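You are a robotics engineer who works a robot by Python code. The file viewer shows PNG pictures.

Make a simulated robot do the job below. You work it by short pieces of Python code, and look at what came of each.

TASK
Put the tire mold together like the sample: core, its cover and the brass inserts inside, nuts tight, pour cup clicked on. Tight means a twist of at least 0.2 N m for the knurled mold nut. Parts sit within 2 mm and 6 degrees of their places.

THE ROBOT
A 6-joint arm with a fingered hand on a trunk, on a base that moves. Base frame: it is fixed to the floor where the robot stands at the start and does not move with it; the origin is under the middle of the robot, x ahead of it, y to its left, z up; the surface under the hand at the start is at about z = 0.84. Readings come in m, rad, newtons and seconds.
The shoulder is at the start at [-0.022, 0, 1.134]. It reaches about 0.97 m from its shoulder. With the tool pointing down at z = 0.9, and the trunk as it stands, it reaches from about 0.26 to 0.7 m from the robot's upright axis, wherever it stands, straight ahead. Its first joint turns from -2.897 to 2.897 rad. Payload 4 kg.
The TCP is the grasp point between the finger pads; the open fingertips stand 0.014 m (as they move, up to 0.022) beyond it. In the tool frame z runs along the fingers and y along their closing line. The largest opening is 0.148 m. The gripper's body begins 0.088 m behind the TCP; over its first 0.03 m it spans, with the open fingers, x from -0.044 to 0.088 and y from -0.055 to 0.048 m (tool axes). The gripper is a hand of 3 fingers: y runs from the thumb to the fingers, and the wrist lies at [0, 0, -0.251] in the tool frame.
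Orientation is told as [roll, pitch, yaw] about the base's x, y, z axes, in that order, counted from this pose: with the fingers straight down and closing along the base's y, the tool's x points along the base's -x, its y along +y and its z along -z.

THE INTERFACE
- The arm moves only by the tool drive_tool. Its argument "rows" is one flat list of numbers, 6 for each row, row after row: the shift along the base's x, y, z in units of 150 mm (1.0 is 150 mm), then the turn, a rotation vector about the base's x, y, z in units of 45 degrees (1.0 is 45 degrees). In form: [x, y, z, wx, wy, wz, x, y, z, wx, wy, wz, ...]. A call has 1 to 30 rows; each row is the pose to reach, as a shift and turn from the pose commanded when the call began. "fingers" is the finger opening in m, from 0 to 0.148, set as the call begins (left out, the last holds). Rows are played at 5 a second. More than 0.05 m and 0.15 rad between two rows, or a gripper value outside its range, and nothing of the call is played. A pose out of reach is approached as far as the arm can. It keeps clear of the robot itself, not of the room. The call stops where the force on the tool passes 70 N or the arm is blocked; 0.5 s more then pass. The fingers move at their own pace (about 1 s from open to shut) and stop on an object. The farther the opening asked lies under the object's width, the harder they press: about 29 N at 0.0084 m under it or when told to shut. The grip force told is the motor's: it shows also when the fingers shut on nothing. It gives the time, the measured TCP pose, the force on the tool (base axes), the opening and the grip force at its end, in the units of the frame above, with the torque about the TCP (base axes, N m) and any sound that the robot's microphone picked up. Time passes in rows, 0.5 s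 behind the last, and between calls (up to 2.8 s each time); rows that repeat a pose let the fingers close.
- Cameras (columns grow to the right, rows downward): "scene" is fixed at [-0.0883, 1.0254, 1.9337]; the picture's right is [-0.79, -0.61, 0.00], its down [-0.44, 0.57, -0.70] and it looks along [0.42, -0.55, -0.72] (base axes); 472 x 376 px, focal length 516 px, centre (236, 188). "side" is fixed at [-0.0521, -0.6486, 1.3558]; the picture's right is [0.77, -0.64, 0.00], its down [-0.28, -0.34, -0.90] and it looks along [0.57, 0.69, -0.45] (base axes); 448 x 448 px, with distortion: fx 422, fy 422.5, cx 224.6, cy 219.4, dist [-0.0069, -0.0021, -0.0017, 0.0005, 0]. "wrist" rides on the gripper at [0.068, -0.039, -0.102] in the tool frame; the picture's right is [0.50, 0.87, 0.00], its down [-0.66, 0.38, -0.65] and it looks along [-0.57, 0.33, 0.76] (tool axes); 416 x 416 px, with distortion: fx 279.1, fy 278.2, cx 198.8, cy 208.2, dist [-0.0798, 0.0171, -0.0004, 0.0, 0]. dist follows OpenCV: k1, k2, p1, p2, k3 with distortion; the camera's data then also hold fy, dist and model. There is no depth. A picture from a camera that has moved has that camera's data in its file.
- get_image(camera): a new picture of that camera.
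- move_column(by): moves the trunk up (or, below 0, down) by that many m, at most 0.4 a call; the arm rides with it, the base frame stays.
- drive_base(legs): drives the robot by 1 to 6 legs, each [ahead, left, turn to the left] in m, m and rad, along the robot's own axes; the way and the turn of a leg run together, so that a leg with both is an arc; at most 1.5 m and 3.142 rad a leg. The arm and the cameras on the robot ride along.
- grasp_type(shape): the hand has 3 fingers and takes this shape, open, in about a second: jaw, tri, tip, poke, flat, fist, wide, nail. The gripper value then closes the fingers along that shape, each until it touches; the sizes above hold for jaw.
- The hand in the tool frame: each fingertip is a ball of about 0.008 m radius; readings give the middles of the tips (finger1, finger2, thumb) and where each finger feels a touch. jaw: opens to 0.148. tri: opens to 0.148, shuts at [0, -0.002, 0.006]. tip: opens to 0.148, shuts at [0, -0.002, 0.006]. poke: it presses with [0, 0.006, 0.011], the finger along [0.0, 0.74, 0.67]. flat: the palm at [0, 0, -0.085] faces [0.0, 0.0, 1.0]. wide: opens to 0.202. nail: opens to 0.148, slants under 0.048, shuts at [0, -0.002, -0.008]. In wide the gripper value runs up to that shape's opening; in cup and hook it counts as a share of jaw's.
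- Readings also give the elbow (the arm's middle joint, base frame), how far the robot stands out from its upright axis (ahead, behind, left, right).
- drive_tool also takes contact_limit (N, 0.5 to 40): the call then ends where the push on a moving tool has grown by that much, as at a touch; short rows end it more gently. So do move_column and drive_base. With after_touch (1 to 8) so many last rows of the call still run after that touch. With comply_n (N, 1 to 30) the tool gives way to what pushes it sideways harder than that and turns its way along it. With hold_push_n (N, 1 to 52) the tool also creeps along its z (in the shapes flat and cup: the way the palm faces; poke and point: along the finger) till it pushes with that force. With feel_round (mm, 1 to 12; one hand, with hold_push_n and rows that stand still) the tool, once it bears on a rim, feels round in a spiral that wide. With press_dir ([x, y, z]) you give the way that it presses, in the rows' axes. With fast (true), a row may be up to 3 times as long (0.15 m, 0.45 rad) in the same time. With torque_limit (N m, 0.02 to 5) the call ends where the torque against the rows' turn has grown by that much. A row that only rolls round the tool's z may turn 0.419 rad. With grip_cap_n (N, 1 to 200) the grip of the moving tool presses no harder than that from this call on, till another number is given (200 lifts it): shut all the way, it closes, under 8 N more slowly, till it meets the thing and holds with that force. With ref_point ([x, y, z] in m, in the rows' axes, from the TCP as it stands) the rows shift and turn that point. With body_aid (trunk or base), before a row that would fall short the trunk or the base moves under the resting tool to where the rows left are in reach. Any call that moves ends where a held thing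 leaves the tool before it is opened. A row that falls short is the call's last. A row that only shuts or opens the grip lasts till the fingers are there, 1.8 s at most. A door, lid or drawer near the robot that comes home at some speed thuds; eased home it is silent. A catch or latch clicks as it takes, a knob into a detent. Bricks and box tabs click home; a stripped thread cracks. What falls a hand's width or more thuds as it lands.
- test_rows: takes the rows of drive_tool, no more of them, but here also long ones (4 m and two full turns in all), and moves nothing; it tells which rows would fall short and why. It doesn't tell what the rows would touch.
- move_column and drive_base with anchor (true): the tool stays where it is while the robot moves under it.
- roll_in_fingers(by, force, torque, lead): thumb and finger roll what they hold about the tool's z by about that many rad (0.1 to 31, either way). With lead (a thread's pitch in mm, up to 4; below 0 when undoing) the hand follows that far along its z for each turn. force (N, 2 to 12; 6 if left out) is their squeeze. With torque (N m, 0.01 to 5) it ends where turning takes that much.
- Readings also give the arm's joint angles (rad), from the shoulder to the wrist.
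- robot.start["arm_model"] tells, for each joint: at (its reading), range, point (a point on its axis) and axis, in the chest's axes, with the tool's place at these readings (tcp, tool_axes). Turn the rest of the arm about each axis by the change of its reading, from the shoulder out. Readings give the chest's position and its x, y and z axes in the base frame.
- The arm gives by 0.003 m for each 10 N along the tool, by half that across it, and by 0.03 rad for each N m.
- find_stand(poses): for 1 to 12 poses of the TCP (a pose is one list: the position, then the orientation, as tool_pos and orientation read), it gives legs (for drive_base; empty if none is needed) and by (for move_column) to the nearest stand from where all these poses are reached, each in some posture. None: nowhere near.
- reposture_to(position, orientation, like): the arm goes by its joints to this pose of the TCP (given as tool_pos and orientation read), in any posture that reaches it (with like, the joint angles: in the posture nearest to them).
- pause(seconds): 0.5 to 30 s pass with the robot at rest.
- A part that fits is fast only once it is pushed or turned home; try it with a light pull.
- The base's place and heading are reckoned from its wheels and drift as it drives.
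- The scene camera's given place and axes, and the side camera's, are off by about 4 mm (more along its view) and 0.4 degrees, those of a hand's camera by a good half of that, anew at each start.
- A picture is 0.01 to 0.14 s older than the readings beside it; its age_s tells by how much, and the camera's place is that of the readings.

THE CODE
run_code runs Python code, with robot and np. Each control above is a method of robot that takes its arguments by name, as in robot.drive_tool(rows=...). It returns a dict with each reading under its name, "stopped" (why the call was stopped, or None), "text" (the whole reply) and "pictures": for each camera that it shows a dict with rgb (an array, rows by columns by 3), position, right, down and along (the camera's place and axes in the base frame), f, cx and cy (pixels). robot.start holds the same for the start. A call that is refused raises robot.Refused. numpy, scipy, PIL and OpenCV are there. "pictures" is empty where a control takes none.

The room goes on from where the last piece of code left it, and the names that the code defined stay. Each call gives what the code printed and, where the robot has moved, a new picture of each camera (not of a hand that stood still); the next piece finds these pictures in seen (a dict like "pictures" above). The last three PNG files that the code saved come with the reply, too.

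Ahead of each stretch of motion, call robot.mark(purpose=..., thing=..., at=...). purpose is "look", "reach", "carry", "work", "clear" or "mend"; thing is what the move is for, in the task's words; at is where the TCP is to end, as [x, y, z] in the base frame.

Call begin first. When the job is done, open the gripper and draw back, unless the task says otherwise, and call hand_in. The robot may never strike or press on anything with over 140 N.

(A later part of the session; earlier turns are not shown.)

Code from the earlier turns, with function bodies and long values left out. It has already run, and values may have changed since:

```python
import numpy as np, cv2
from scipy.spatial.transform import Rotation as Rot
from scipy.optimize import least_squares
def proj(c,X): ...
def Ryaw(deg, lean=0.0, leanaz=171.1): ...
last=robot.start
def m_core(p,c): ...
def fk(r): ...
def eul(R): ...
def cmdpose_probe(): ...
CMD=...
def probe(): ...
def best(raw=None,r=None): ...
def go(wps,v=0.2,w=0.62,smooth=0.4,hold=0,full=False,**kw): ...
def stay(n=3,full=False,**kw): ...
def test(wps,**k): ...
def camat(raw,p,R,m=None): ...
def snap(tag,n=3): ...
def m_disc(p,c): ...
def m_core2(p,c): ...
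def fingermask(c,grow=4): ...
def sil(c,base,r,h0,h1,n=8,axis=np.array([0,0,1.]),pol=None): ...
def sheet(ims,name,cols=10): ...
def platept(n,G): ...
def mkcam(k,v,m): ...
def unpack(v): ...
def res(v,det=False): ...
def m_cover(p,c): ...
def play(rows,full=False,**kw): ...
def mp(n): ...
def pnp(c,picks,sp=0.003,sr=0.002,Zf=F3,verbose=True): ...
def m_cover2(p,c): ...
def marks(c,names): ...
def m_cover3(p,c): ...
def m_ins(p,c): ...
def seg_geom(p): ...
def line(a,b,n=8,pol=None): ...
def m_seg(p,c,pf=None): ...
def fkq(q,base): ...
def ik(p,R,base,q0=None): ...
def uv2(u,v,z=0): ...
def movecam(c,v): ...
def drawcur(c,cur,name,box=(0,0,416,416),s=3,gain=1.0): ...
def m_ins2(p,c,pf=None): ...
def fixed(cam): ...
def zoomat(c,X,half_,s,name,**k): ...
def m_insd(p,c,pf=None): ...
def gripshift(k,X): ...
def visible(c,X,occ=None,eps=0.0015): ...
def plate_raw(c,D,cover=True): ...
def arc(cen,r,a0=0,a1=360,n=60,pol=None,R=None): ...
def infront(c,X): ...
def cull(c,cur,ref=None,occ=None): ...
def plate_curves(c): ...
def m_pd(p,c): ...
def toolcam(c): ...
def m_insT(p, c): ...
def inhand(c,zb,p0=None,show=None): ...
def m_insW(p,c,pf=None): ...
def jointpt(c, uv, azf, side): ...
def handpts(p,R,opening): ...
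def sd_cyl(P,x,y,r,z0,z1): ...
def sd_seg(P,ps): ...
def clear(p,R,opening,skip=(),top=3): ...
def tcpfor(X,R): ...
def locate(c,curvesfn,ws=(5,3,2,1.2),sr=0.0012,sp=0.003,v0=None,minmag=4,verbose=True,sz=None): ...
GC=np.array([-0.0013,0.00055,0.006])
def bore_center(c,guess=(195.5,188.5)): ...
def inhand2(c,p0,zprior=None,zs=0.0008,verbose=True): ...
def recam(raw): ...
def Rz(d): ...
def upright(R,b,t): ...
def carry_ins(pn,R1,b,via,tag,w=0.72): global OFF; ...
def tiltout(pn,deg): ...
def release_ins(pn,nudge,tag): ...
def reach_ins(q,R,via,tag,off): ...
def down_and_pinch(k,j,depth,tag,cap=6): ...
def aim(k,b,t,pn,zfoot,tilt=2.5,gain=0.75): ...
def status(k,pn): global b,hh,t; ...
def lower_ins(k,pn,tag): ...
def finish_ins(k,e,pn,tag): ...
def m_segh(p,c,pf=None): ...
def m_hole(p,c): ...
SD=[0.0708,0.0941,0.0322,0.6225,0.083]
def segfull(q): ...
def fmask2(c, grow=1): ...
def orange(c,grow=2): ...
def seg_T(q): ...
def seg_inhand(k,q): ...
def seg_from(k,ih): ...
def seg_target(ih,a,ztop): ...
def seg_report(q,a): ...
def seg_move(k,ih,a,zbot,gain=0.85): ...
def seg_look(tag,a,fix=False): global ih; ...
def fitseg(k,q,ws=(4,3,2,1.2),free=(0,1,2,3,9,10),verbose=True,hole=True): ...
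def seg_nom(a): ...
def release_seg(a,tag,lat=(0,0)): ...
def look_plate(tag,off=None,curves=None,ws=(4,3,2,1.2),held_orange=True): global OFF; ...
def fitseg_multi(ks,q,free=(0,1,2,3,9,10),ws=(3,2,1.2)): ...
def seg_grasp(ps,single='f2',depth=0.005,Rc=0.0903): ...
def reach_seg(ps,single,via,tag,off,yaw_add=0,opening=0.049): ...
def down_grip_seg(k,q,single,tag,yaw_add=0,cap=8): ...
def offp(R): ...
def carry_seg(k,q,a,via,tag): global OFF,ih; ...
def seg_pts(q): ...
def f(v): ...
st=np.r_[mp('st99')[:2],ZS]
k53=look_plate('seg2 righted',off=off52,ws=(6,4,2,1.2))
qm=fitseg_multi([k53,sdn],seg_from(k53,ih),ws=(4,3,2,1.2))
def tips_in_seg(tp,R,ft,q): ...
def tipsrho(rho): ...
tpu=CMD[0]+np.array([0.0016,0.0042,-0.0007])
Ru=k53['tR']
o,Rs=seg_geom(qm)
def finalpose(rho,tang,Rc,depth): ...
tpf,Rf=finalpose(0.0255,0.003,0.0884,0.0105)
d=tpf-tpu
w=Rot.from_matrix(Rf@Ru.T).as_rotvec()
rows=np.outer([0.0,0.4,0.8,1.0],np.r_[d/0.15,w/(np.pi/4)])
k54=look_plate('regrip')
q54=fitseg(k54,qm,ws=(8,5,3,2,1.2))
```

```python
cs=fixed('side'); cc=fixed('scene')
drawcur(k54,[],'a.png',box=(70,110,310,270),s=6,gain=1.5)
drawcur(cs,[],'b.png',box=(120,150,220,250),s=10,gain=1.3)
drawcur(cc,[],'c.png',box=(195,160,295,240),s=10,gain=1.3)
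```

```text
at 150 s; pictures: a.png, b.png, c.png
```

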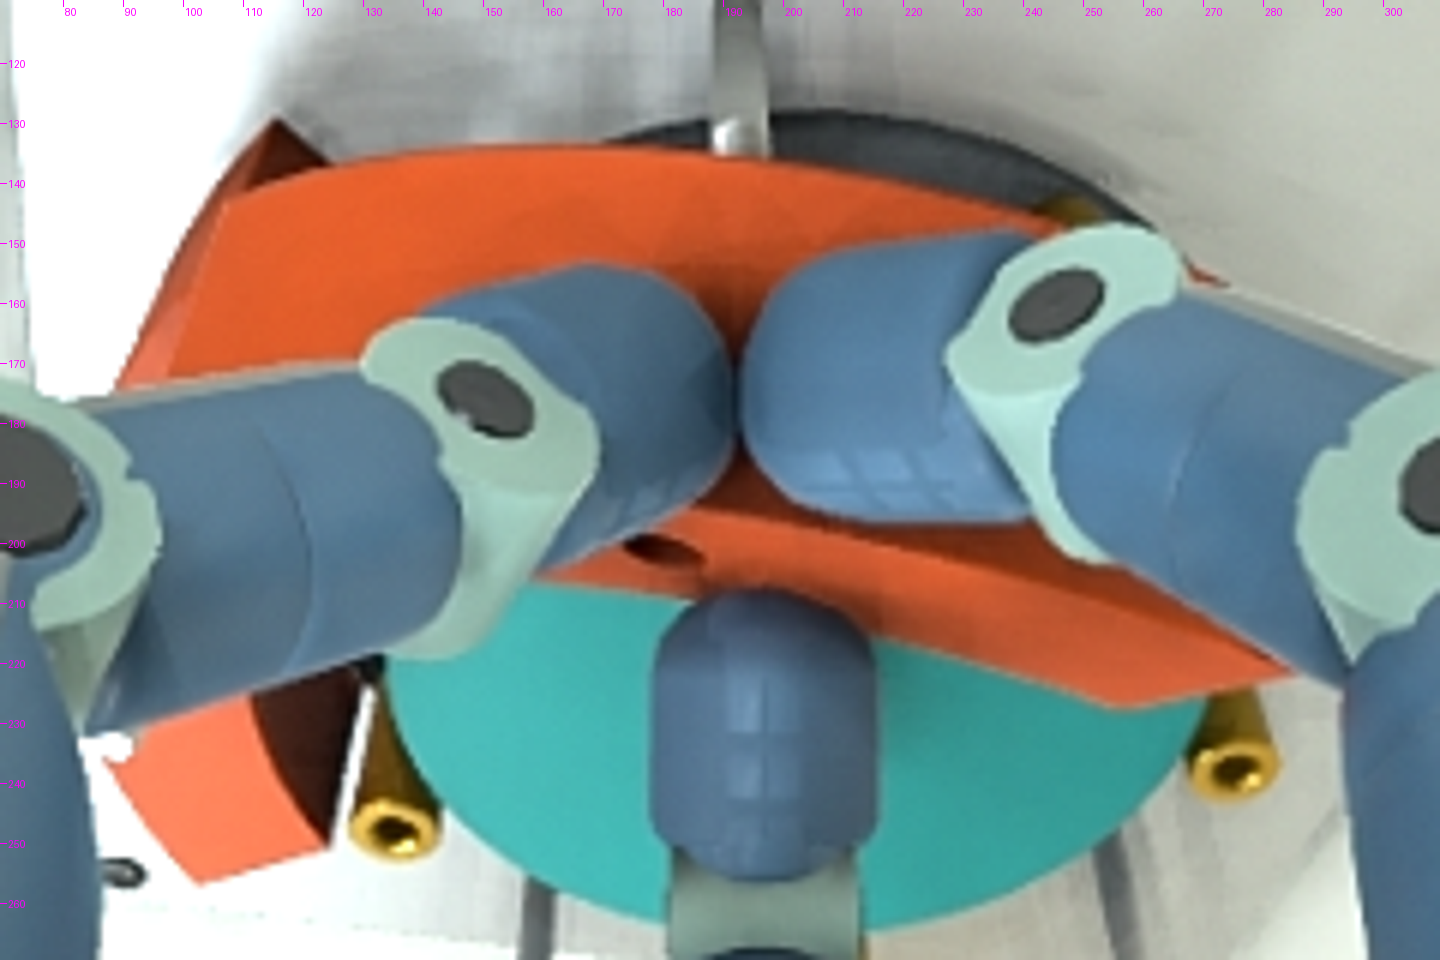

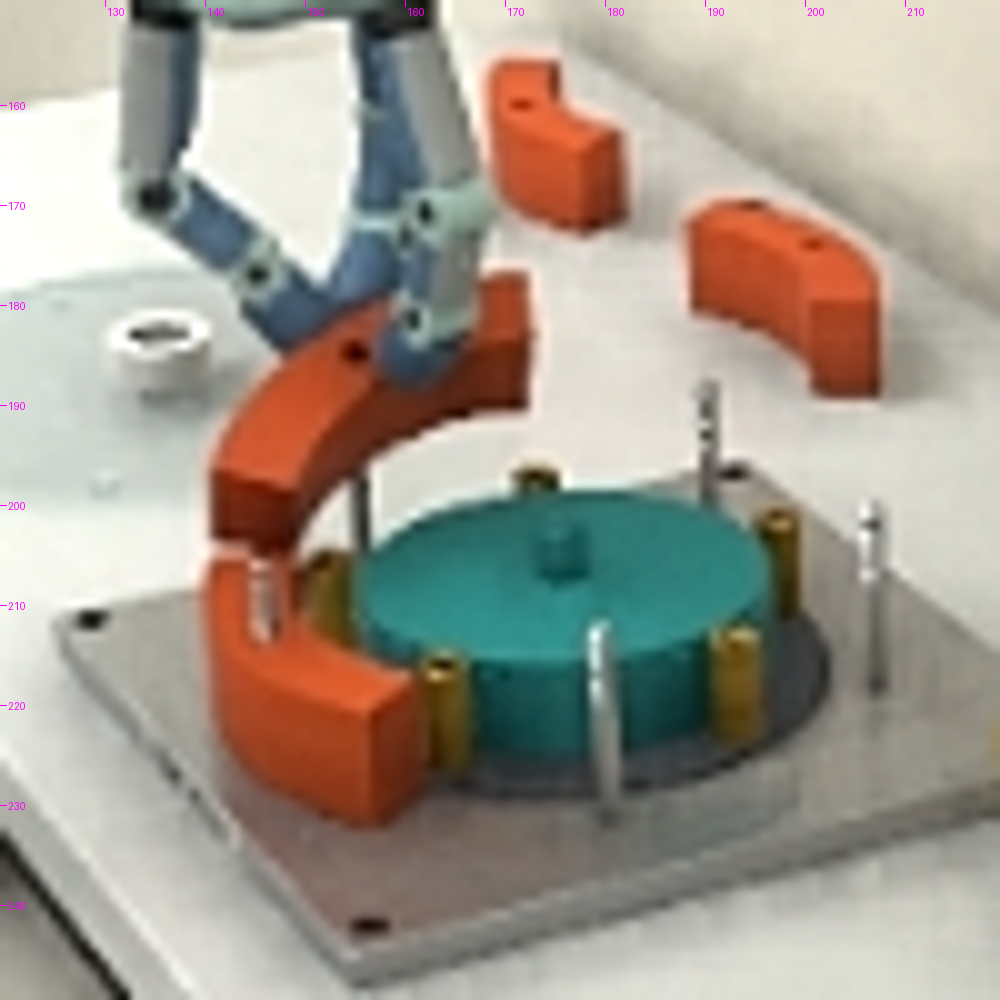

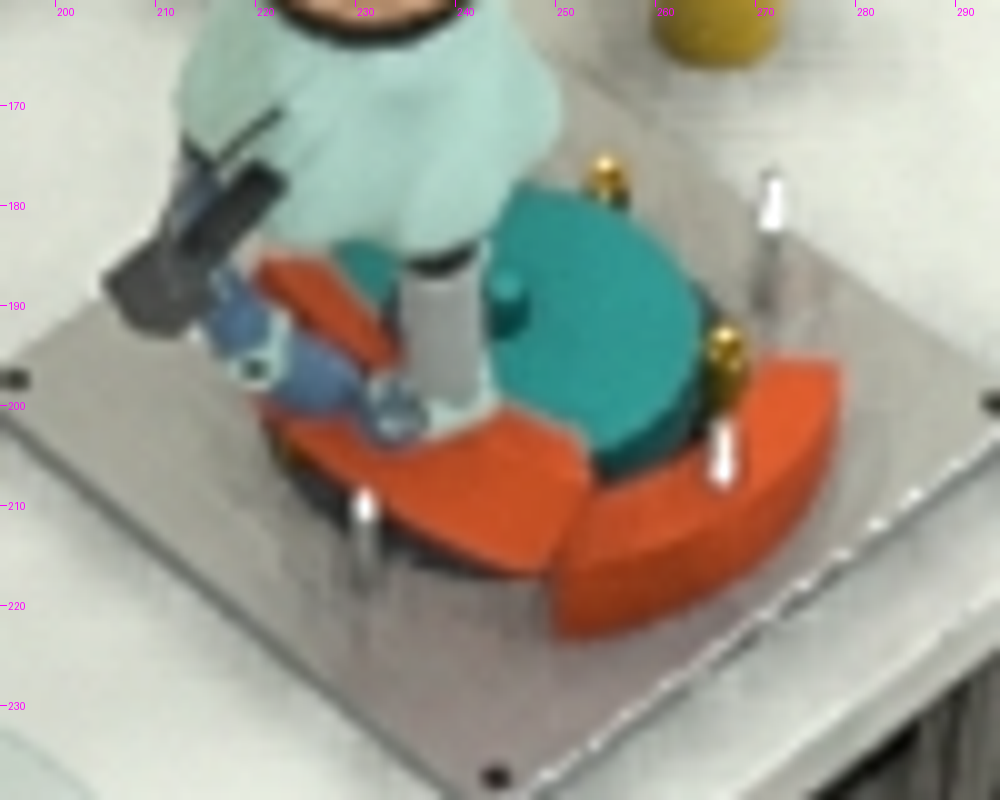

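```python
def segP(q,r,a,dz):
    o,R=seg_geom(q); return o+R@np.array([r*np.cos(a),r*np.sin(a),dz])
ri,ro,h,ha,Rh=SD
ob=[(k54,(ri,-ha,0),(256,227.5)),(k54,(ro,-ha,0),(284.5,221.5)),(k54,(Rh,0,0),(180,201)),(k54,(ro,ha,-h),(107,143)),
    (cs,(ro,ha,0),(140.5,196.3)),(cs,(ri,ha,0),(148.7,198.5)),(cs,(ro,ha,-h),(141,203)),(cs,(Rh,0,0),(155,184.5)),(cs,(ri,-ha,-h),(172.5,190)),(cs,(ri,-ha,0),(172,176.5)),(cc,(ro,ha,-h),(249,217))]
def res(v):
    q=qm.copy(); q[[0,1,2,3,9,10]]=v
    return np.concatenate([proj(c,segP(q,*P))[0]-np.array(uv) for c,P,uv in ob])
s=least_squares(res,[0.483,0.285,1.6,0.93,0.5,-0.2],loss='soft_l1',x_scale=[.001,.001,.01,.001,.01,.01]); q=qm.copy(); q[[0,1,2,3,9,10]]=s.x; print(q,np.round(s.fun,1))
q54=fitseg(k54,q,ws=(3,2,1.2)); seg_report(q54,99); print(tips_in_seg(k54['tp'],k54['tR'],last['fingertips'],q54))
o,R=seg_geom(q54); Q=(st-o)@R; print('stud tip in seg',np.hypot(Q[0],Q[1]),Q[1],Q[2])
for a in (ha,-ha):
    for r in (ri,ro):
        for dz in (0,-h): print(a,r,dz,segP(q54,r,a,dz))
drawcur(k54,m_segh(q54,k54),'a.png',box=(70,110,310,270),s=6,gain=1.5)
drawcur(cs,m_segh(q54,cs),'b.png',box=(120,150,220,250),s=10,gain=1.3)
drawcur(cc,m_segh(q54,cc),'c.png',box=(195,160,295,240),s=10,gain=1.3)
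```

```text
[ 0.4773  0.2803  1.7097  0.9295  0.0708  0.0941  0.0322  0.6225  0.083   0.4988 -0.2014] [ 0.1  0.3  1.8  0.3 -0.7 -0.3 -0.3  0.2 -0.3  0.4  0.3  0.2 -0.7  0.8 -0.2  0.4 -0.5  0.5  0.7  6.8 -0.6  0.4]
fit [ 0.4773  0.2808  1.7113  0.9304  0.0708  0.0941  0.0322  0.6225  0.083   0.4982 -0.2   ] n 65 med 0.136 sd mm [0.13 0.13 3.75 0.17 2.78 2.08]
   top hole-stud [ -6.73 -14.23] bottom hole-stud [-0.59  1.05] bottom z 0.9028 tilt [ 28.54 -11.46] yaw err -0.96
[[101.8 -15.1  -8.5]
 [ 72.2  -8.6   5.1]
 [ 99.1   0.9  -4.1]]
stud tip in seg 0.08363996412033928 -0.0014479481449189199 -0.02859506504245308
0.6225 0.0708 0 [0.4422 0.2554 0.9086]
0.6225 0.0708 -0.0322 [0.4484 0.2707 0.8809]
0.6225 0.0941 0 [0.4256 0.271  0.9135]
0.6225 0.0941 -0.0322 [0.4317 0.2863 0.8859]
-0.6225 0.0708 0 [0.5218 0.2616 0.9297]
-0.6225 0.0708 -0.0322 [0.5279 0.2769 0.902 ]
-0.6225 0.0941 0 [0.5314 0.2792 0.9415]
-0.6225 0.0941 -0.0322 [0.5375 0.2945 0.9138]
at 150 s; pictures: a.png, b.png, c.png
```

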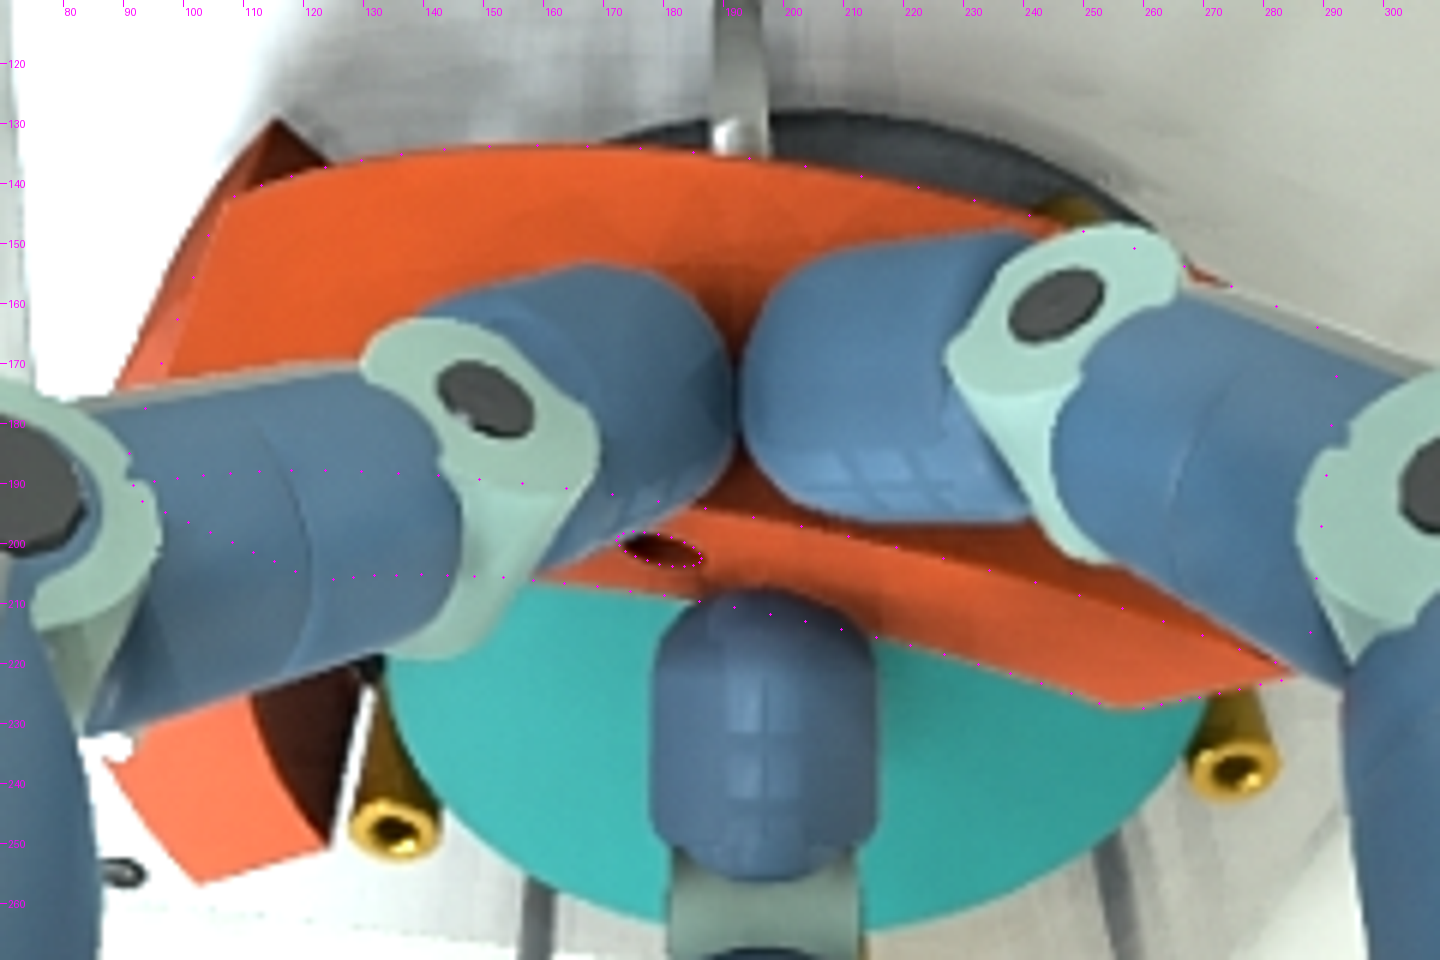

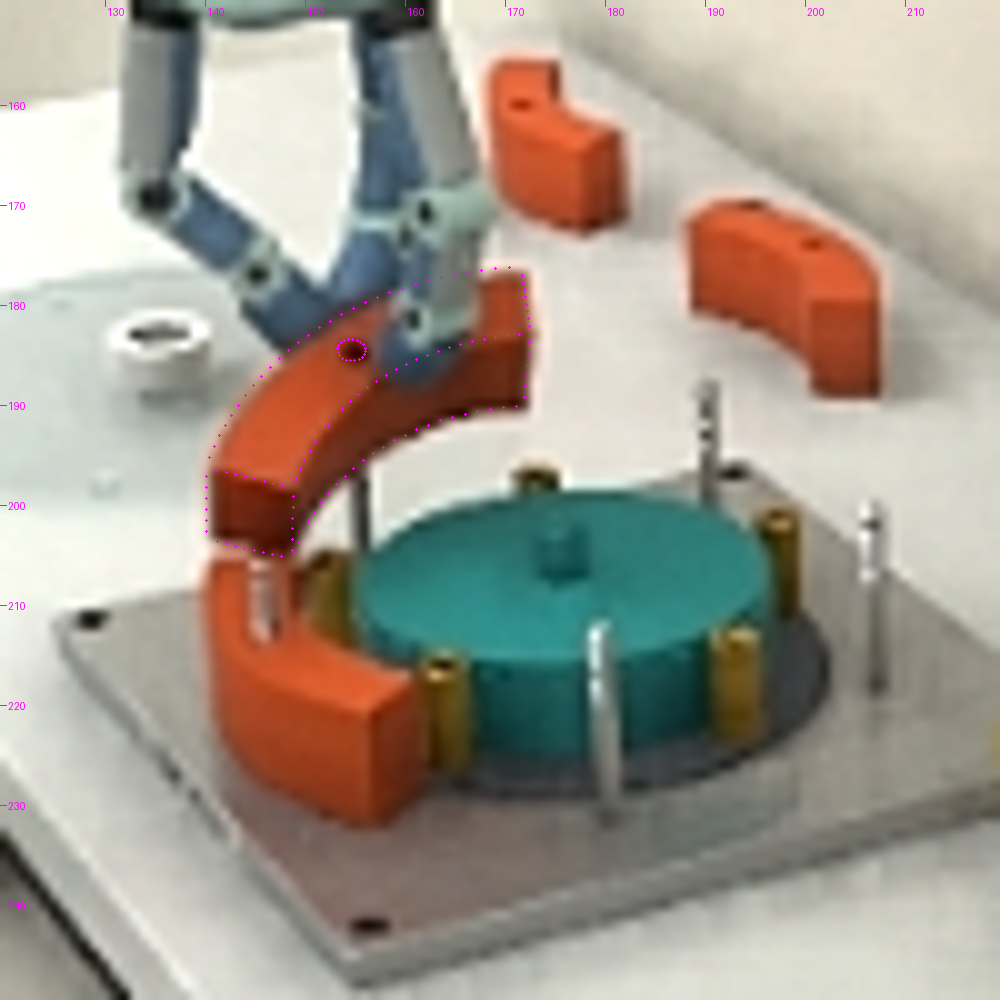

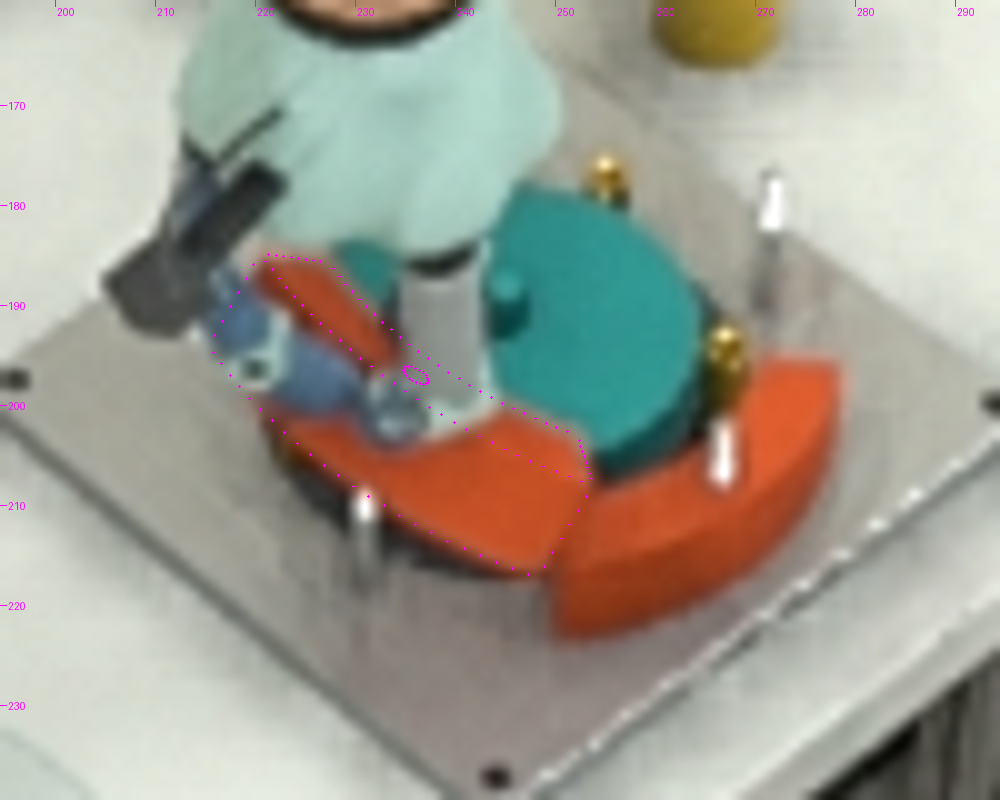

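```python
OFF0=np.array([0.0016,0.0042,-0.0007])
def swing_rows(q,steps,extra_yaw=0.0):
    o,R=seg_geom(q); piv=np.array([q[0],q[1],q[3]])-R[:,2]*0.0322; w=np.r_[q[9],q[10],0]; th=np.rad2deg(np.linalg.norm(w)); rows=[]
    for i,(t,dz) in enumerate(steps):
        dR=Rot.from_euler('z',extra_yaw*(i+1)/len(steps),degrees=True)*Rot.from_rotvec(-w*(1-t/th)); p=piv+dR.apply(CMD[0]+OFF0-piv)-OFF0-[0,0,dz]
        rows.append(np.r_[(p-CMD[0])/0.15,dR.as_rotvec()/(np.pi/4)])
    return np.array(rows)
rows=swing_rows(q54,[(28,0.0005),(24,0.0012),(20,0.0021),(16,0.0033),(13.5,0.0044),(12,0.0052)])
print(np.round(rows,3)); print(robot.test_rows(rows=[float(x) for x in rows.ravel()])['text'].split('fingertips')[0])
robot.mark(purpose='mend',thing='mold segment',at=list(CMD[0]+rows[-1,:3]*0.15))
ih=seg_inhand(k54,q54)
play(rows,grip_cap_n=7,contact_limit=9); print(last['fingertips'])
k55=look_plate('swing1'); q55=fitseg(k55,seg_from(k55,ih),ws=(5,3,2,1.2)); seg_report(q55,99); print(tips_in_seg(k55['tp'],k55['tR'],last['fingertips'],q55))
drawcur(k55,m_segh(q55,k55)+plate_curves(k55),'a.png'); cs=fixed('side'); drawcur(cs,m_segh(q55,cs),'b.png',box=(120,150,220,250),s=10,gain=1.3)
```

```text
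[[ 0.004  0.009 -0.003 -0.057  0.023  0.   ]
 [ 0.009  0.023 -0.008 -0.139  0.056  0.   ]
 [ 0.015  0.037 -0.015 -0.222  0.089  0.   ]
 [ 0.02   0.05  -0.025 -0.304  0.122  0.   ]
 [ 0.024  0.059 -0.034 -0.356  0.143  0.   ]
 [ 0.026  0.064 -0.041 -0.387  0.155  0.   ]]
every row is in reach

t 152.2 stop: None | pos [0.4866, 0.2997, 0.9316] ori [   3.32  -19.31 -116.43] F [0.6, 3.4, 1.7] T [0.04, -0.01, 0.02] gap 0.0238 grip 5.7
    touch : [[0.0067, 0.0043, 0.0108], [-0.0178, 0.0105, 0.0125], [-0.0049, -0.0126, 0.0112]]
    joints allow a turn about the tool's z of : [1.92, -4.014]
   cmd [0.4862 0.2986 0.9291] [   3.38  -19.54 -116.32] best-cmd mm [0.7 0.8 2.3]
[[0.0108, 0.0032, 0.0016], [-0.0204, 0.0121, 0.0056], [-0.0002, -0.013, 0.0032]]
locate [ 0.77 -0.06 -1.03  0.26  0.7   0.96] n 146
   tool in map [0.4892 0.3039 0.9297] [   3.28  -19.32 -116.22] OFF [3.  5.3 0.6]
fit [ 0.4819  0.2903  1.7119  0.9282  0.0708  0.0941  0.0322  0.6225  0.083   0.2163 -0.0526] n 74 med 0.196 sd mm [0.1  0.18 3.7  0.13 2.97 2.07]
   top hole-stud [-2.17 -4.83] bottom hole-stud [-0.49  2.08] bottom z 0.8968 tilt [12.39 -3.02] yaw err -0.93
[[100.6 -16.7  -7.8]
 [ 71.4  -7.9   6.1]
 [ 99.5   2.7  -5. ]]
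at 152 s; pictures: scene, wrist, side, a.png, b.png
```

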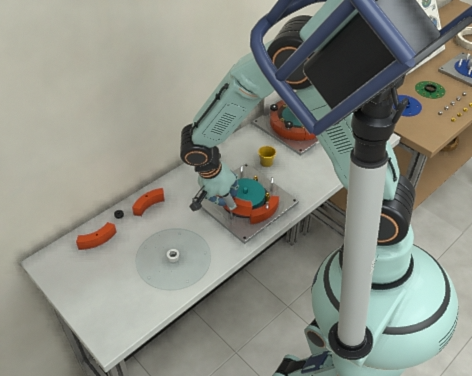

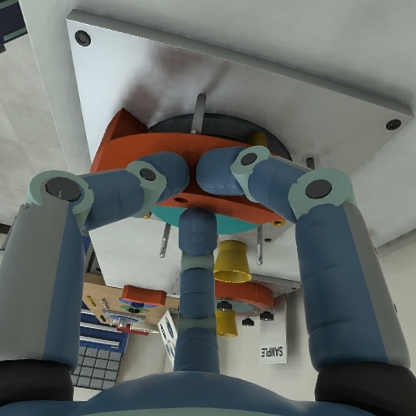

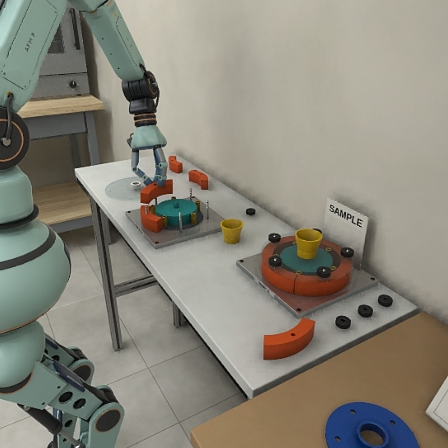

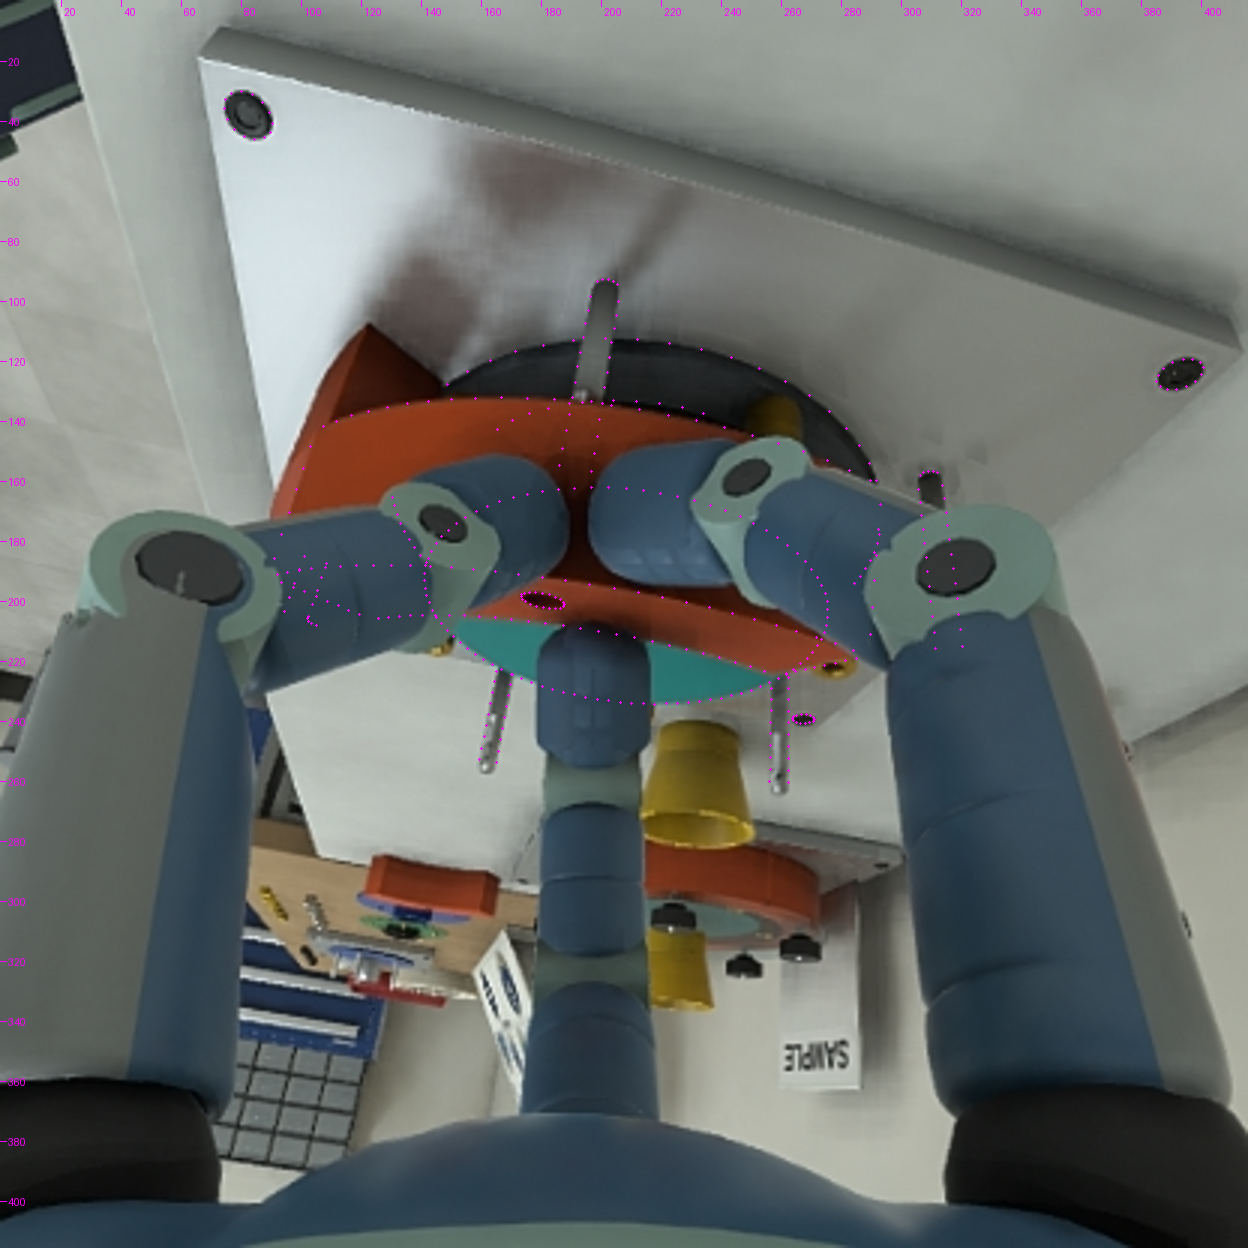

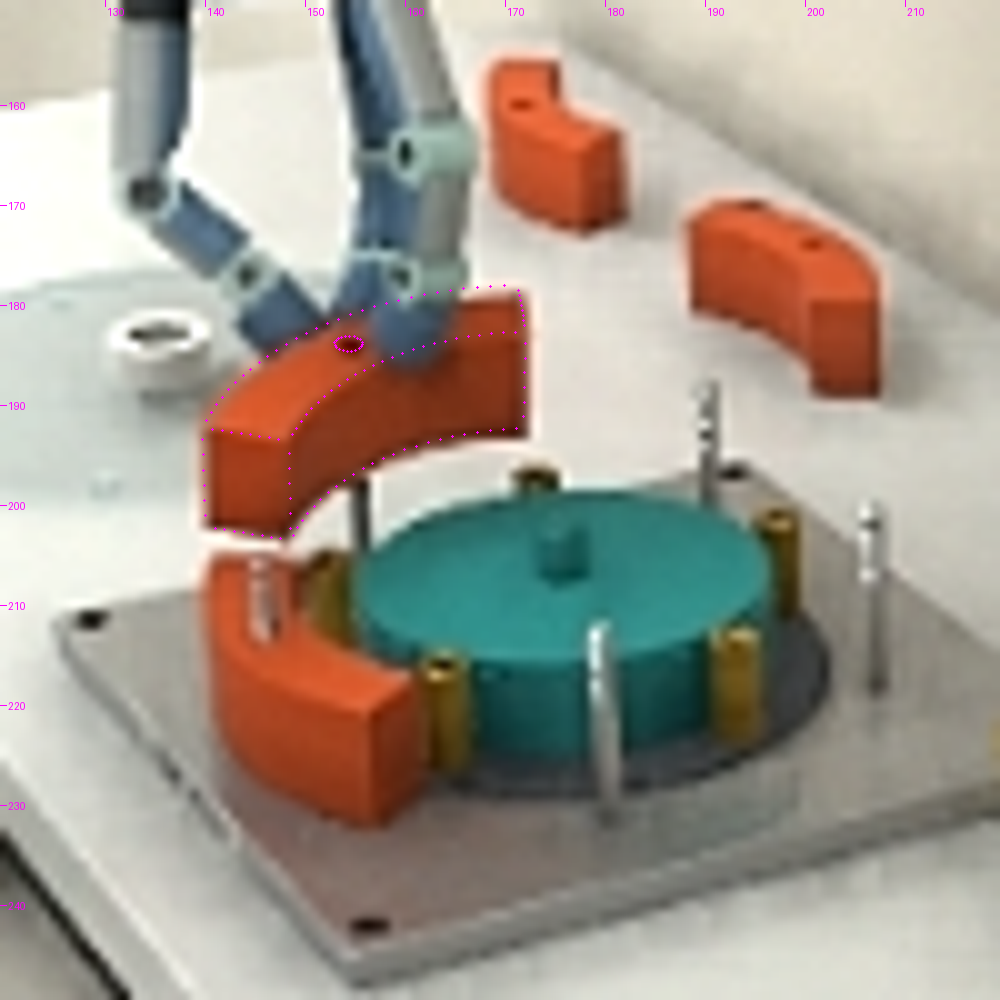

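```python
rows=swing_rows(q55,[(10,0.0012),(7,0.0028),(4,0.0045),(1.5,0.006),(0,0.007)],extra_yaw=0.7)
rows[:,:2]+=np.outer([.2,.4,.6,.8,1],[0.0005,-0.0005])/0.15
print(np.round(rows,3)); print(robot.test_rows(rows=[float(x) for x in rows.ravel()])['text'].split('fingertips')[0])
Rn=Rot.from_rotvec(rows[-1,3:]*np.pi/4).as_matrix()@CMD[1]; print(clear(CMD[0]+rows[-1,:3]*0.15+OFF0-[0,0,0.038],Rn,0.02,top=6))
robot.mark(purpose='mend',thing='mold segment',at=list(CMD[0]+rows[-1,:3]*0.15))
ih=seg_inhand(k55,q55)
play(rows,contact_limit=7); print(last['fingertips'])
k56=look_plate('swing2'); q56=fitseg(k56,seg_from(k56,ih),ws=(5,3,2,1.2)); seg_report(q56,99); print(tips_in_seg(k56['tp'],k56['tR'],last['fingertips'],q56))
drawcur(k56,m_segh(q56,k56)+plate_curves(k56),'a.png'); cs=fixed('side'); drawcur(cs,m_segh(q56,cs),'b.png',box=(120,150,220,250),s=10,gain=1.3)
```

```text
[[ 0.003  0.009 -0.01  -0.059  0.014  0.003]
 [ 0.006  0.019 -0.024 -0.124  0.03   0.006]
 [ 0.009  0.029 -0.039 -0.189  0.045  0.009]
 [ 0.011  0.037 -0.053 -0.243  0.058  0.012]
 [ 0.013  0.041 -0.061 -0.276  0.065  0.015]]
every row is in reach

[(-2.5, 'st99', 'f2'), (13.6, 'core', 'f2'), (20.1, 'table', 'f1'), (23.7, 'in63', 'f2'), (35.8, 'in135', 'f2'), (43.4, 'sg171', 'f2')]
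t 153.7 stop: None | pos [0.4886, 0.305, 0.9198] ori [   6.36  -31.74 -116.88] F [0.9, 0.9, 0.4] T [0.03, 0.0, -0.02] gap 0.0246 grip 4.6
    touch : [[0.0074, 0.0071, 0.0127], [-0.0166, 0.0145, 0.0139], [-0.005, -0.0116, 0.0092]]
    joints allow a turn about the tool's z of : [1.571, -4.189]
   cmd [0.4882 0.3048 0.9199] [   6.65  -31.95 -117.04] best-cmd mm [0.3 0.1 0.1]
[[0.0128, 0.0037, 0.0034], [-0.0189, 0.0122, 0.0055], [0.0005, -0.0137, 0.0031]]
locate [-0.9  -0.71 -2.06  0.18  0.3  -0.03] n 99
   tool in map [0.4903 0.3093 0.9184] [   6.32  -31.79 -116.7 ] OFF [ 2.1  4.6 -1.4]
fit [ 0.4834  0.2961  1.6991  0.9192  0.0708  0.0941  0.0322  0.6225  0.083  -0.0203 -0.0091] n 74 med 0.153 sd mm [0.08 0.19 3.46 0.09 3.23 1.9 ]
   top hole-stud [-0.66  1.01] bottom hole-stud [-0.37  0.36] bottom z 0.887 tilt [-1.16 -0.52] yaw err -1.66
[[101.1 -16.9  -9.1]
 [ 72.2  -8.8   6.1]
 [100.    3.7  -3.8]]
at 154 s; pictures: scene, wrist, side, a.png, b.png
```

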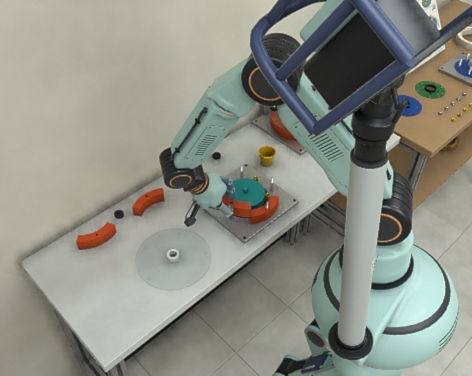

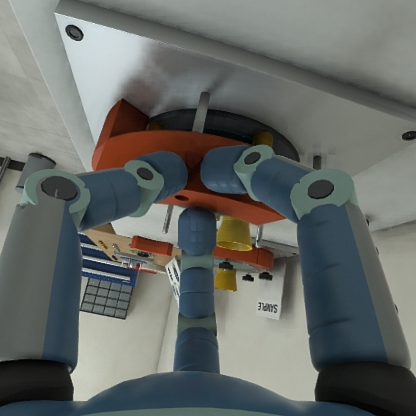

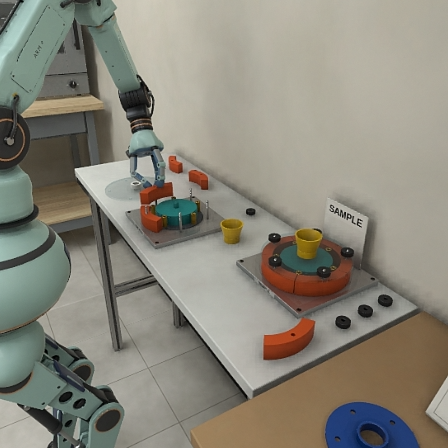

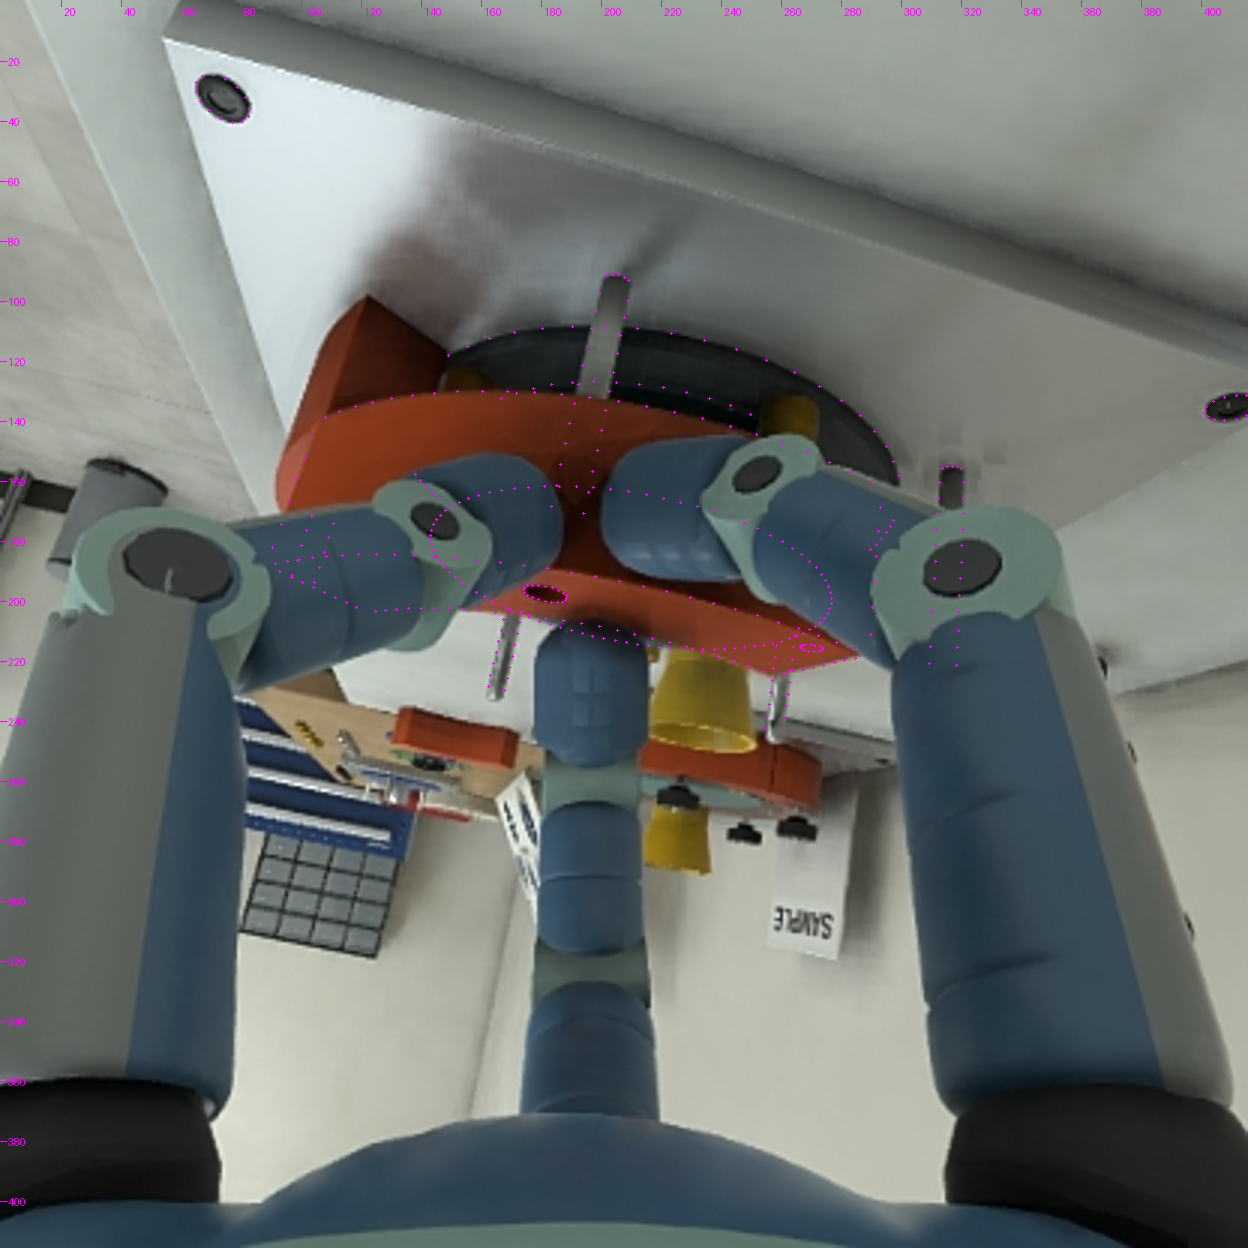

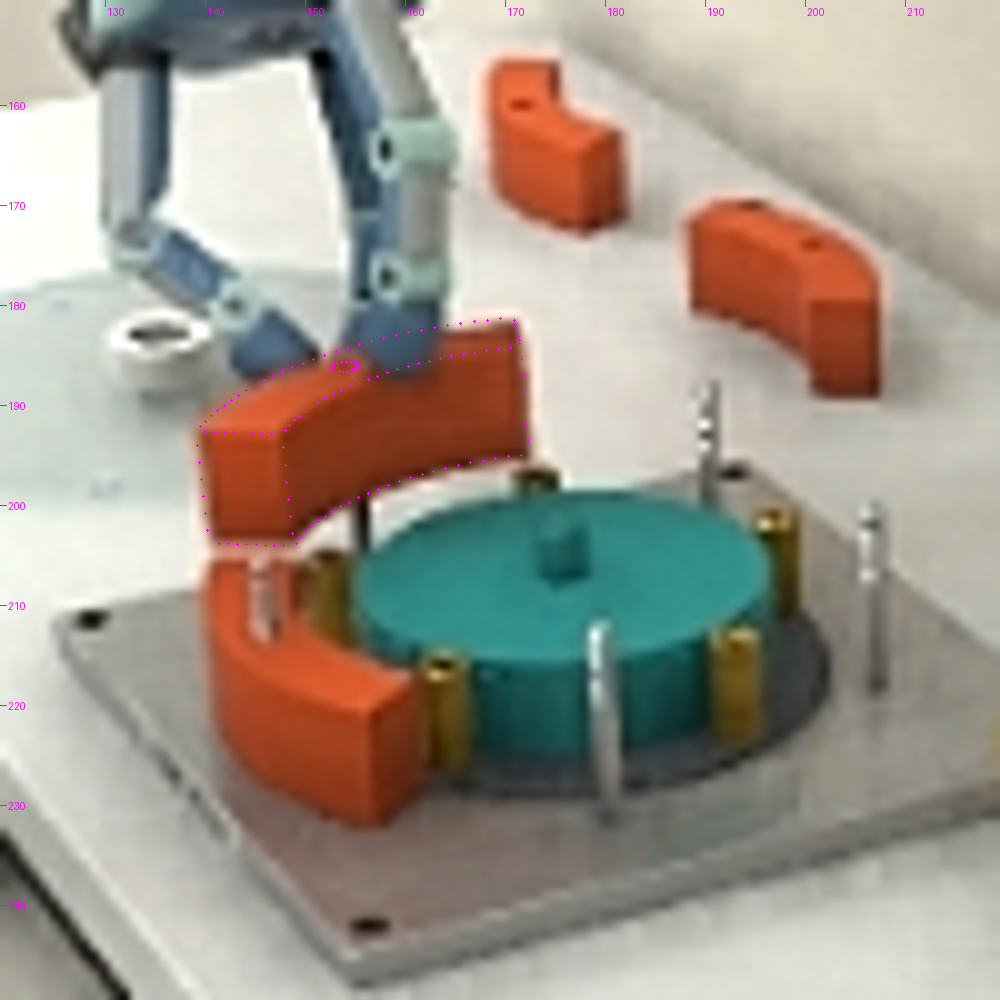

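```python
rows0=swing_rows(q56,[(0.2,0.0)],extra_yaw=1.4)[0]; rows0[:2]+=np.array([0.0003,0.0002])/0.15
rows=np.array([rows0+[0,0,-z/0.15,0,0,0] for z in (0.0,0.003,0.008,0.013,0.018,0.023,0.027,0.031,0.0335,0.0355)])
robot.mark(purpose='carry',thing='mold segment',at=list(CMD[0]+rows[-1,:3]*0.15))
ih=seg_inhand(k56,q56)
play(rows,contact_limit=4); print(last['fingertips'])
k57=look_plate('down2'); q57=fitseg(k57,seg_from(k57,ih),ws=(5,3,2,1.2)); seg_report(q57,99); print(tips_in_seg(k57['tp'],k57['tR'],last['fingertips'],q57))
drawcur(k57,m_segh(q57,k57)+plate_curves(k57),'a.png'); cs=fixed('side'); drawcur(cs,m_segh(q57,cs),'b.png',box=(120,150,220,250),s=10,gain=1.3)
```

```text
t 154.9 stop: stopped in row 4: the force on the tool changed by as much as was asked; the commanded pose now lies on the row's line, as far along as the tool got | pos [0.487, 0.3047, 0.9182] ori [   5.39  -31.4  -115.22] F [-0.4, -0.3, 0.0] T [0.05, -0.02, -0.02] gap 0.0236 grip 5.7
    touch : [[0.0088, 0.0084, 0.012], [-0.0175, 0.0115, 0.0149], [-0.0049, -0.0117, 0.0084]]
    joints allow a turn about the tool's z of : [1.745, -4.189]
    stopped in row 4 : the force on the tool changed by as much as was asked; the commanded pose now lies on the row's line, as far along as the tool got
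   cmd [0.4884 0.3046 0.918 ] [   5.67  -31.27 -115.13] best-cmd mm [-0.6 -0.1  0.4]
[[0.0122, 0.0049, 0.0033], [-0.0194, 0.0107, 0.0052], [0.0006, -0.0141, 0.004]]
locate [-0.51 -0.03  0.37  0.12  0.13 -0.28] n 103
   tool in map [0.49   0.3091 0.9169] [   5.38  -31.38 -115.08] OFF [ 1.6  4.5 -1.1]
fit [ 0.4828  0.2953  1.7195  0.9175  0.0708  0.0941  0.0322  0.6225  0.083   0.0051 -0.049 ] n 75 med 0.236 sd mm [0.08 0.22 3.89 0.11 3.56 2.06]
   top hole-stud [-1.23  0.26] bottom hole-stud [0.35 0.42] bottom z 0.8854 tilt [ 0.29 -2.81] yaw err -0.49
[[100.5 -17.8  -9.5]
 [ 73.   -8.2   6.3]
 [100.1   3.8  -4.5]]
at 155 s; pictures: scene, wrist, side, a.png, b.png
```

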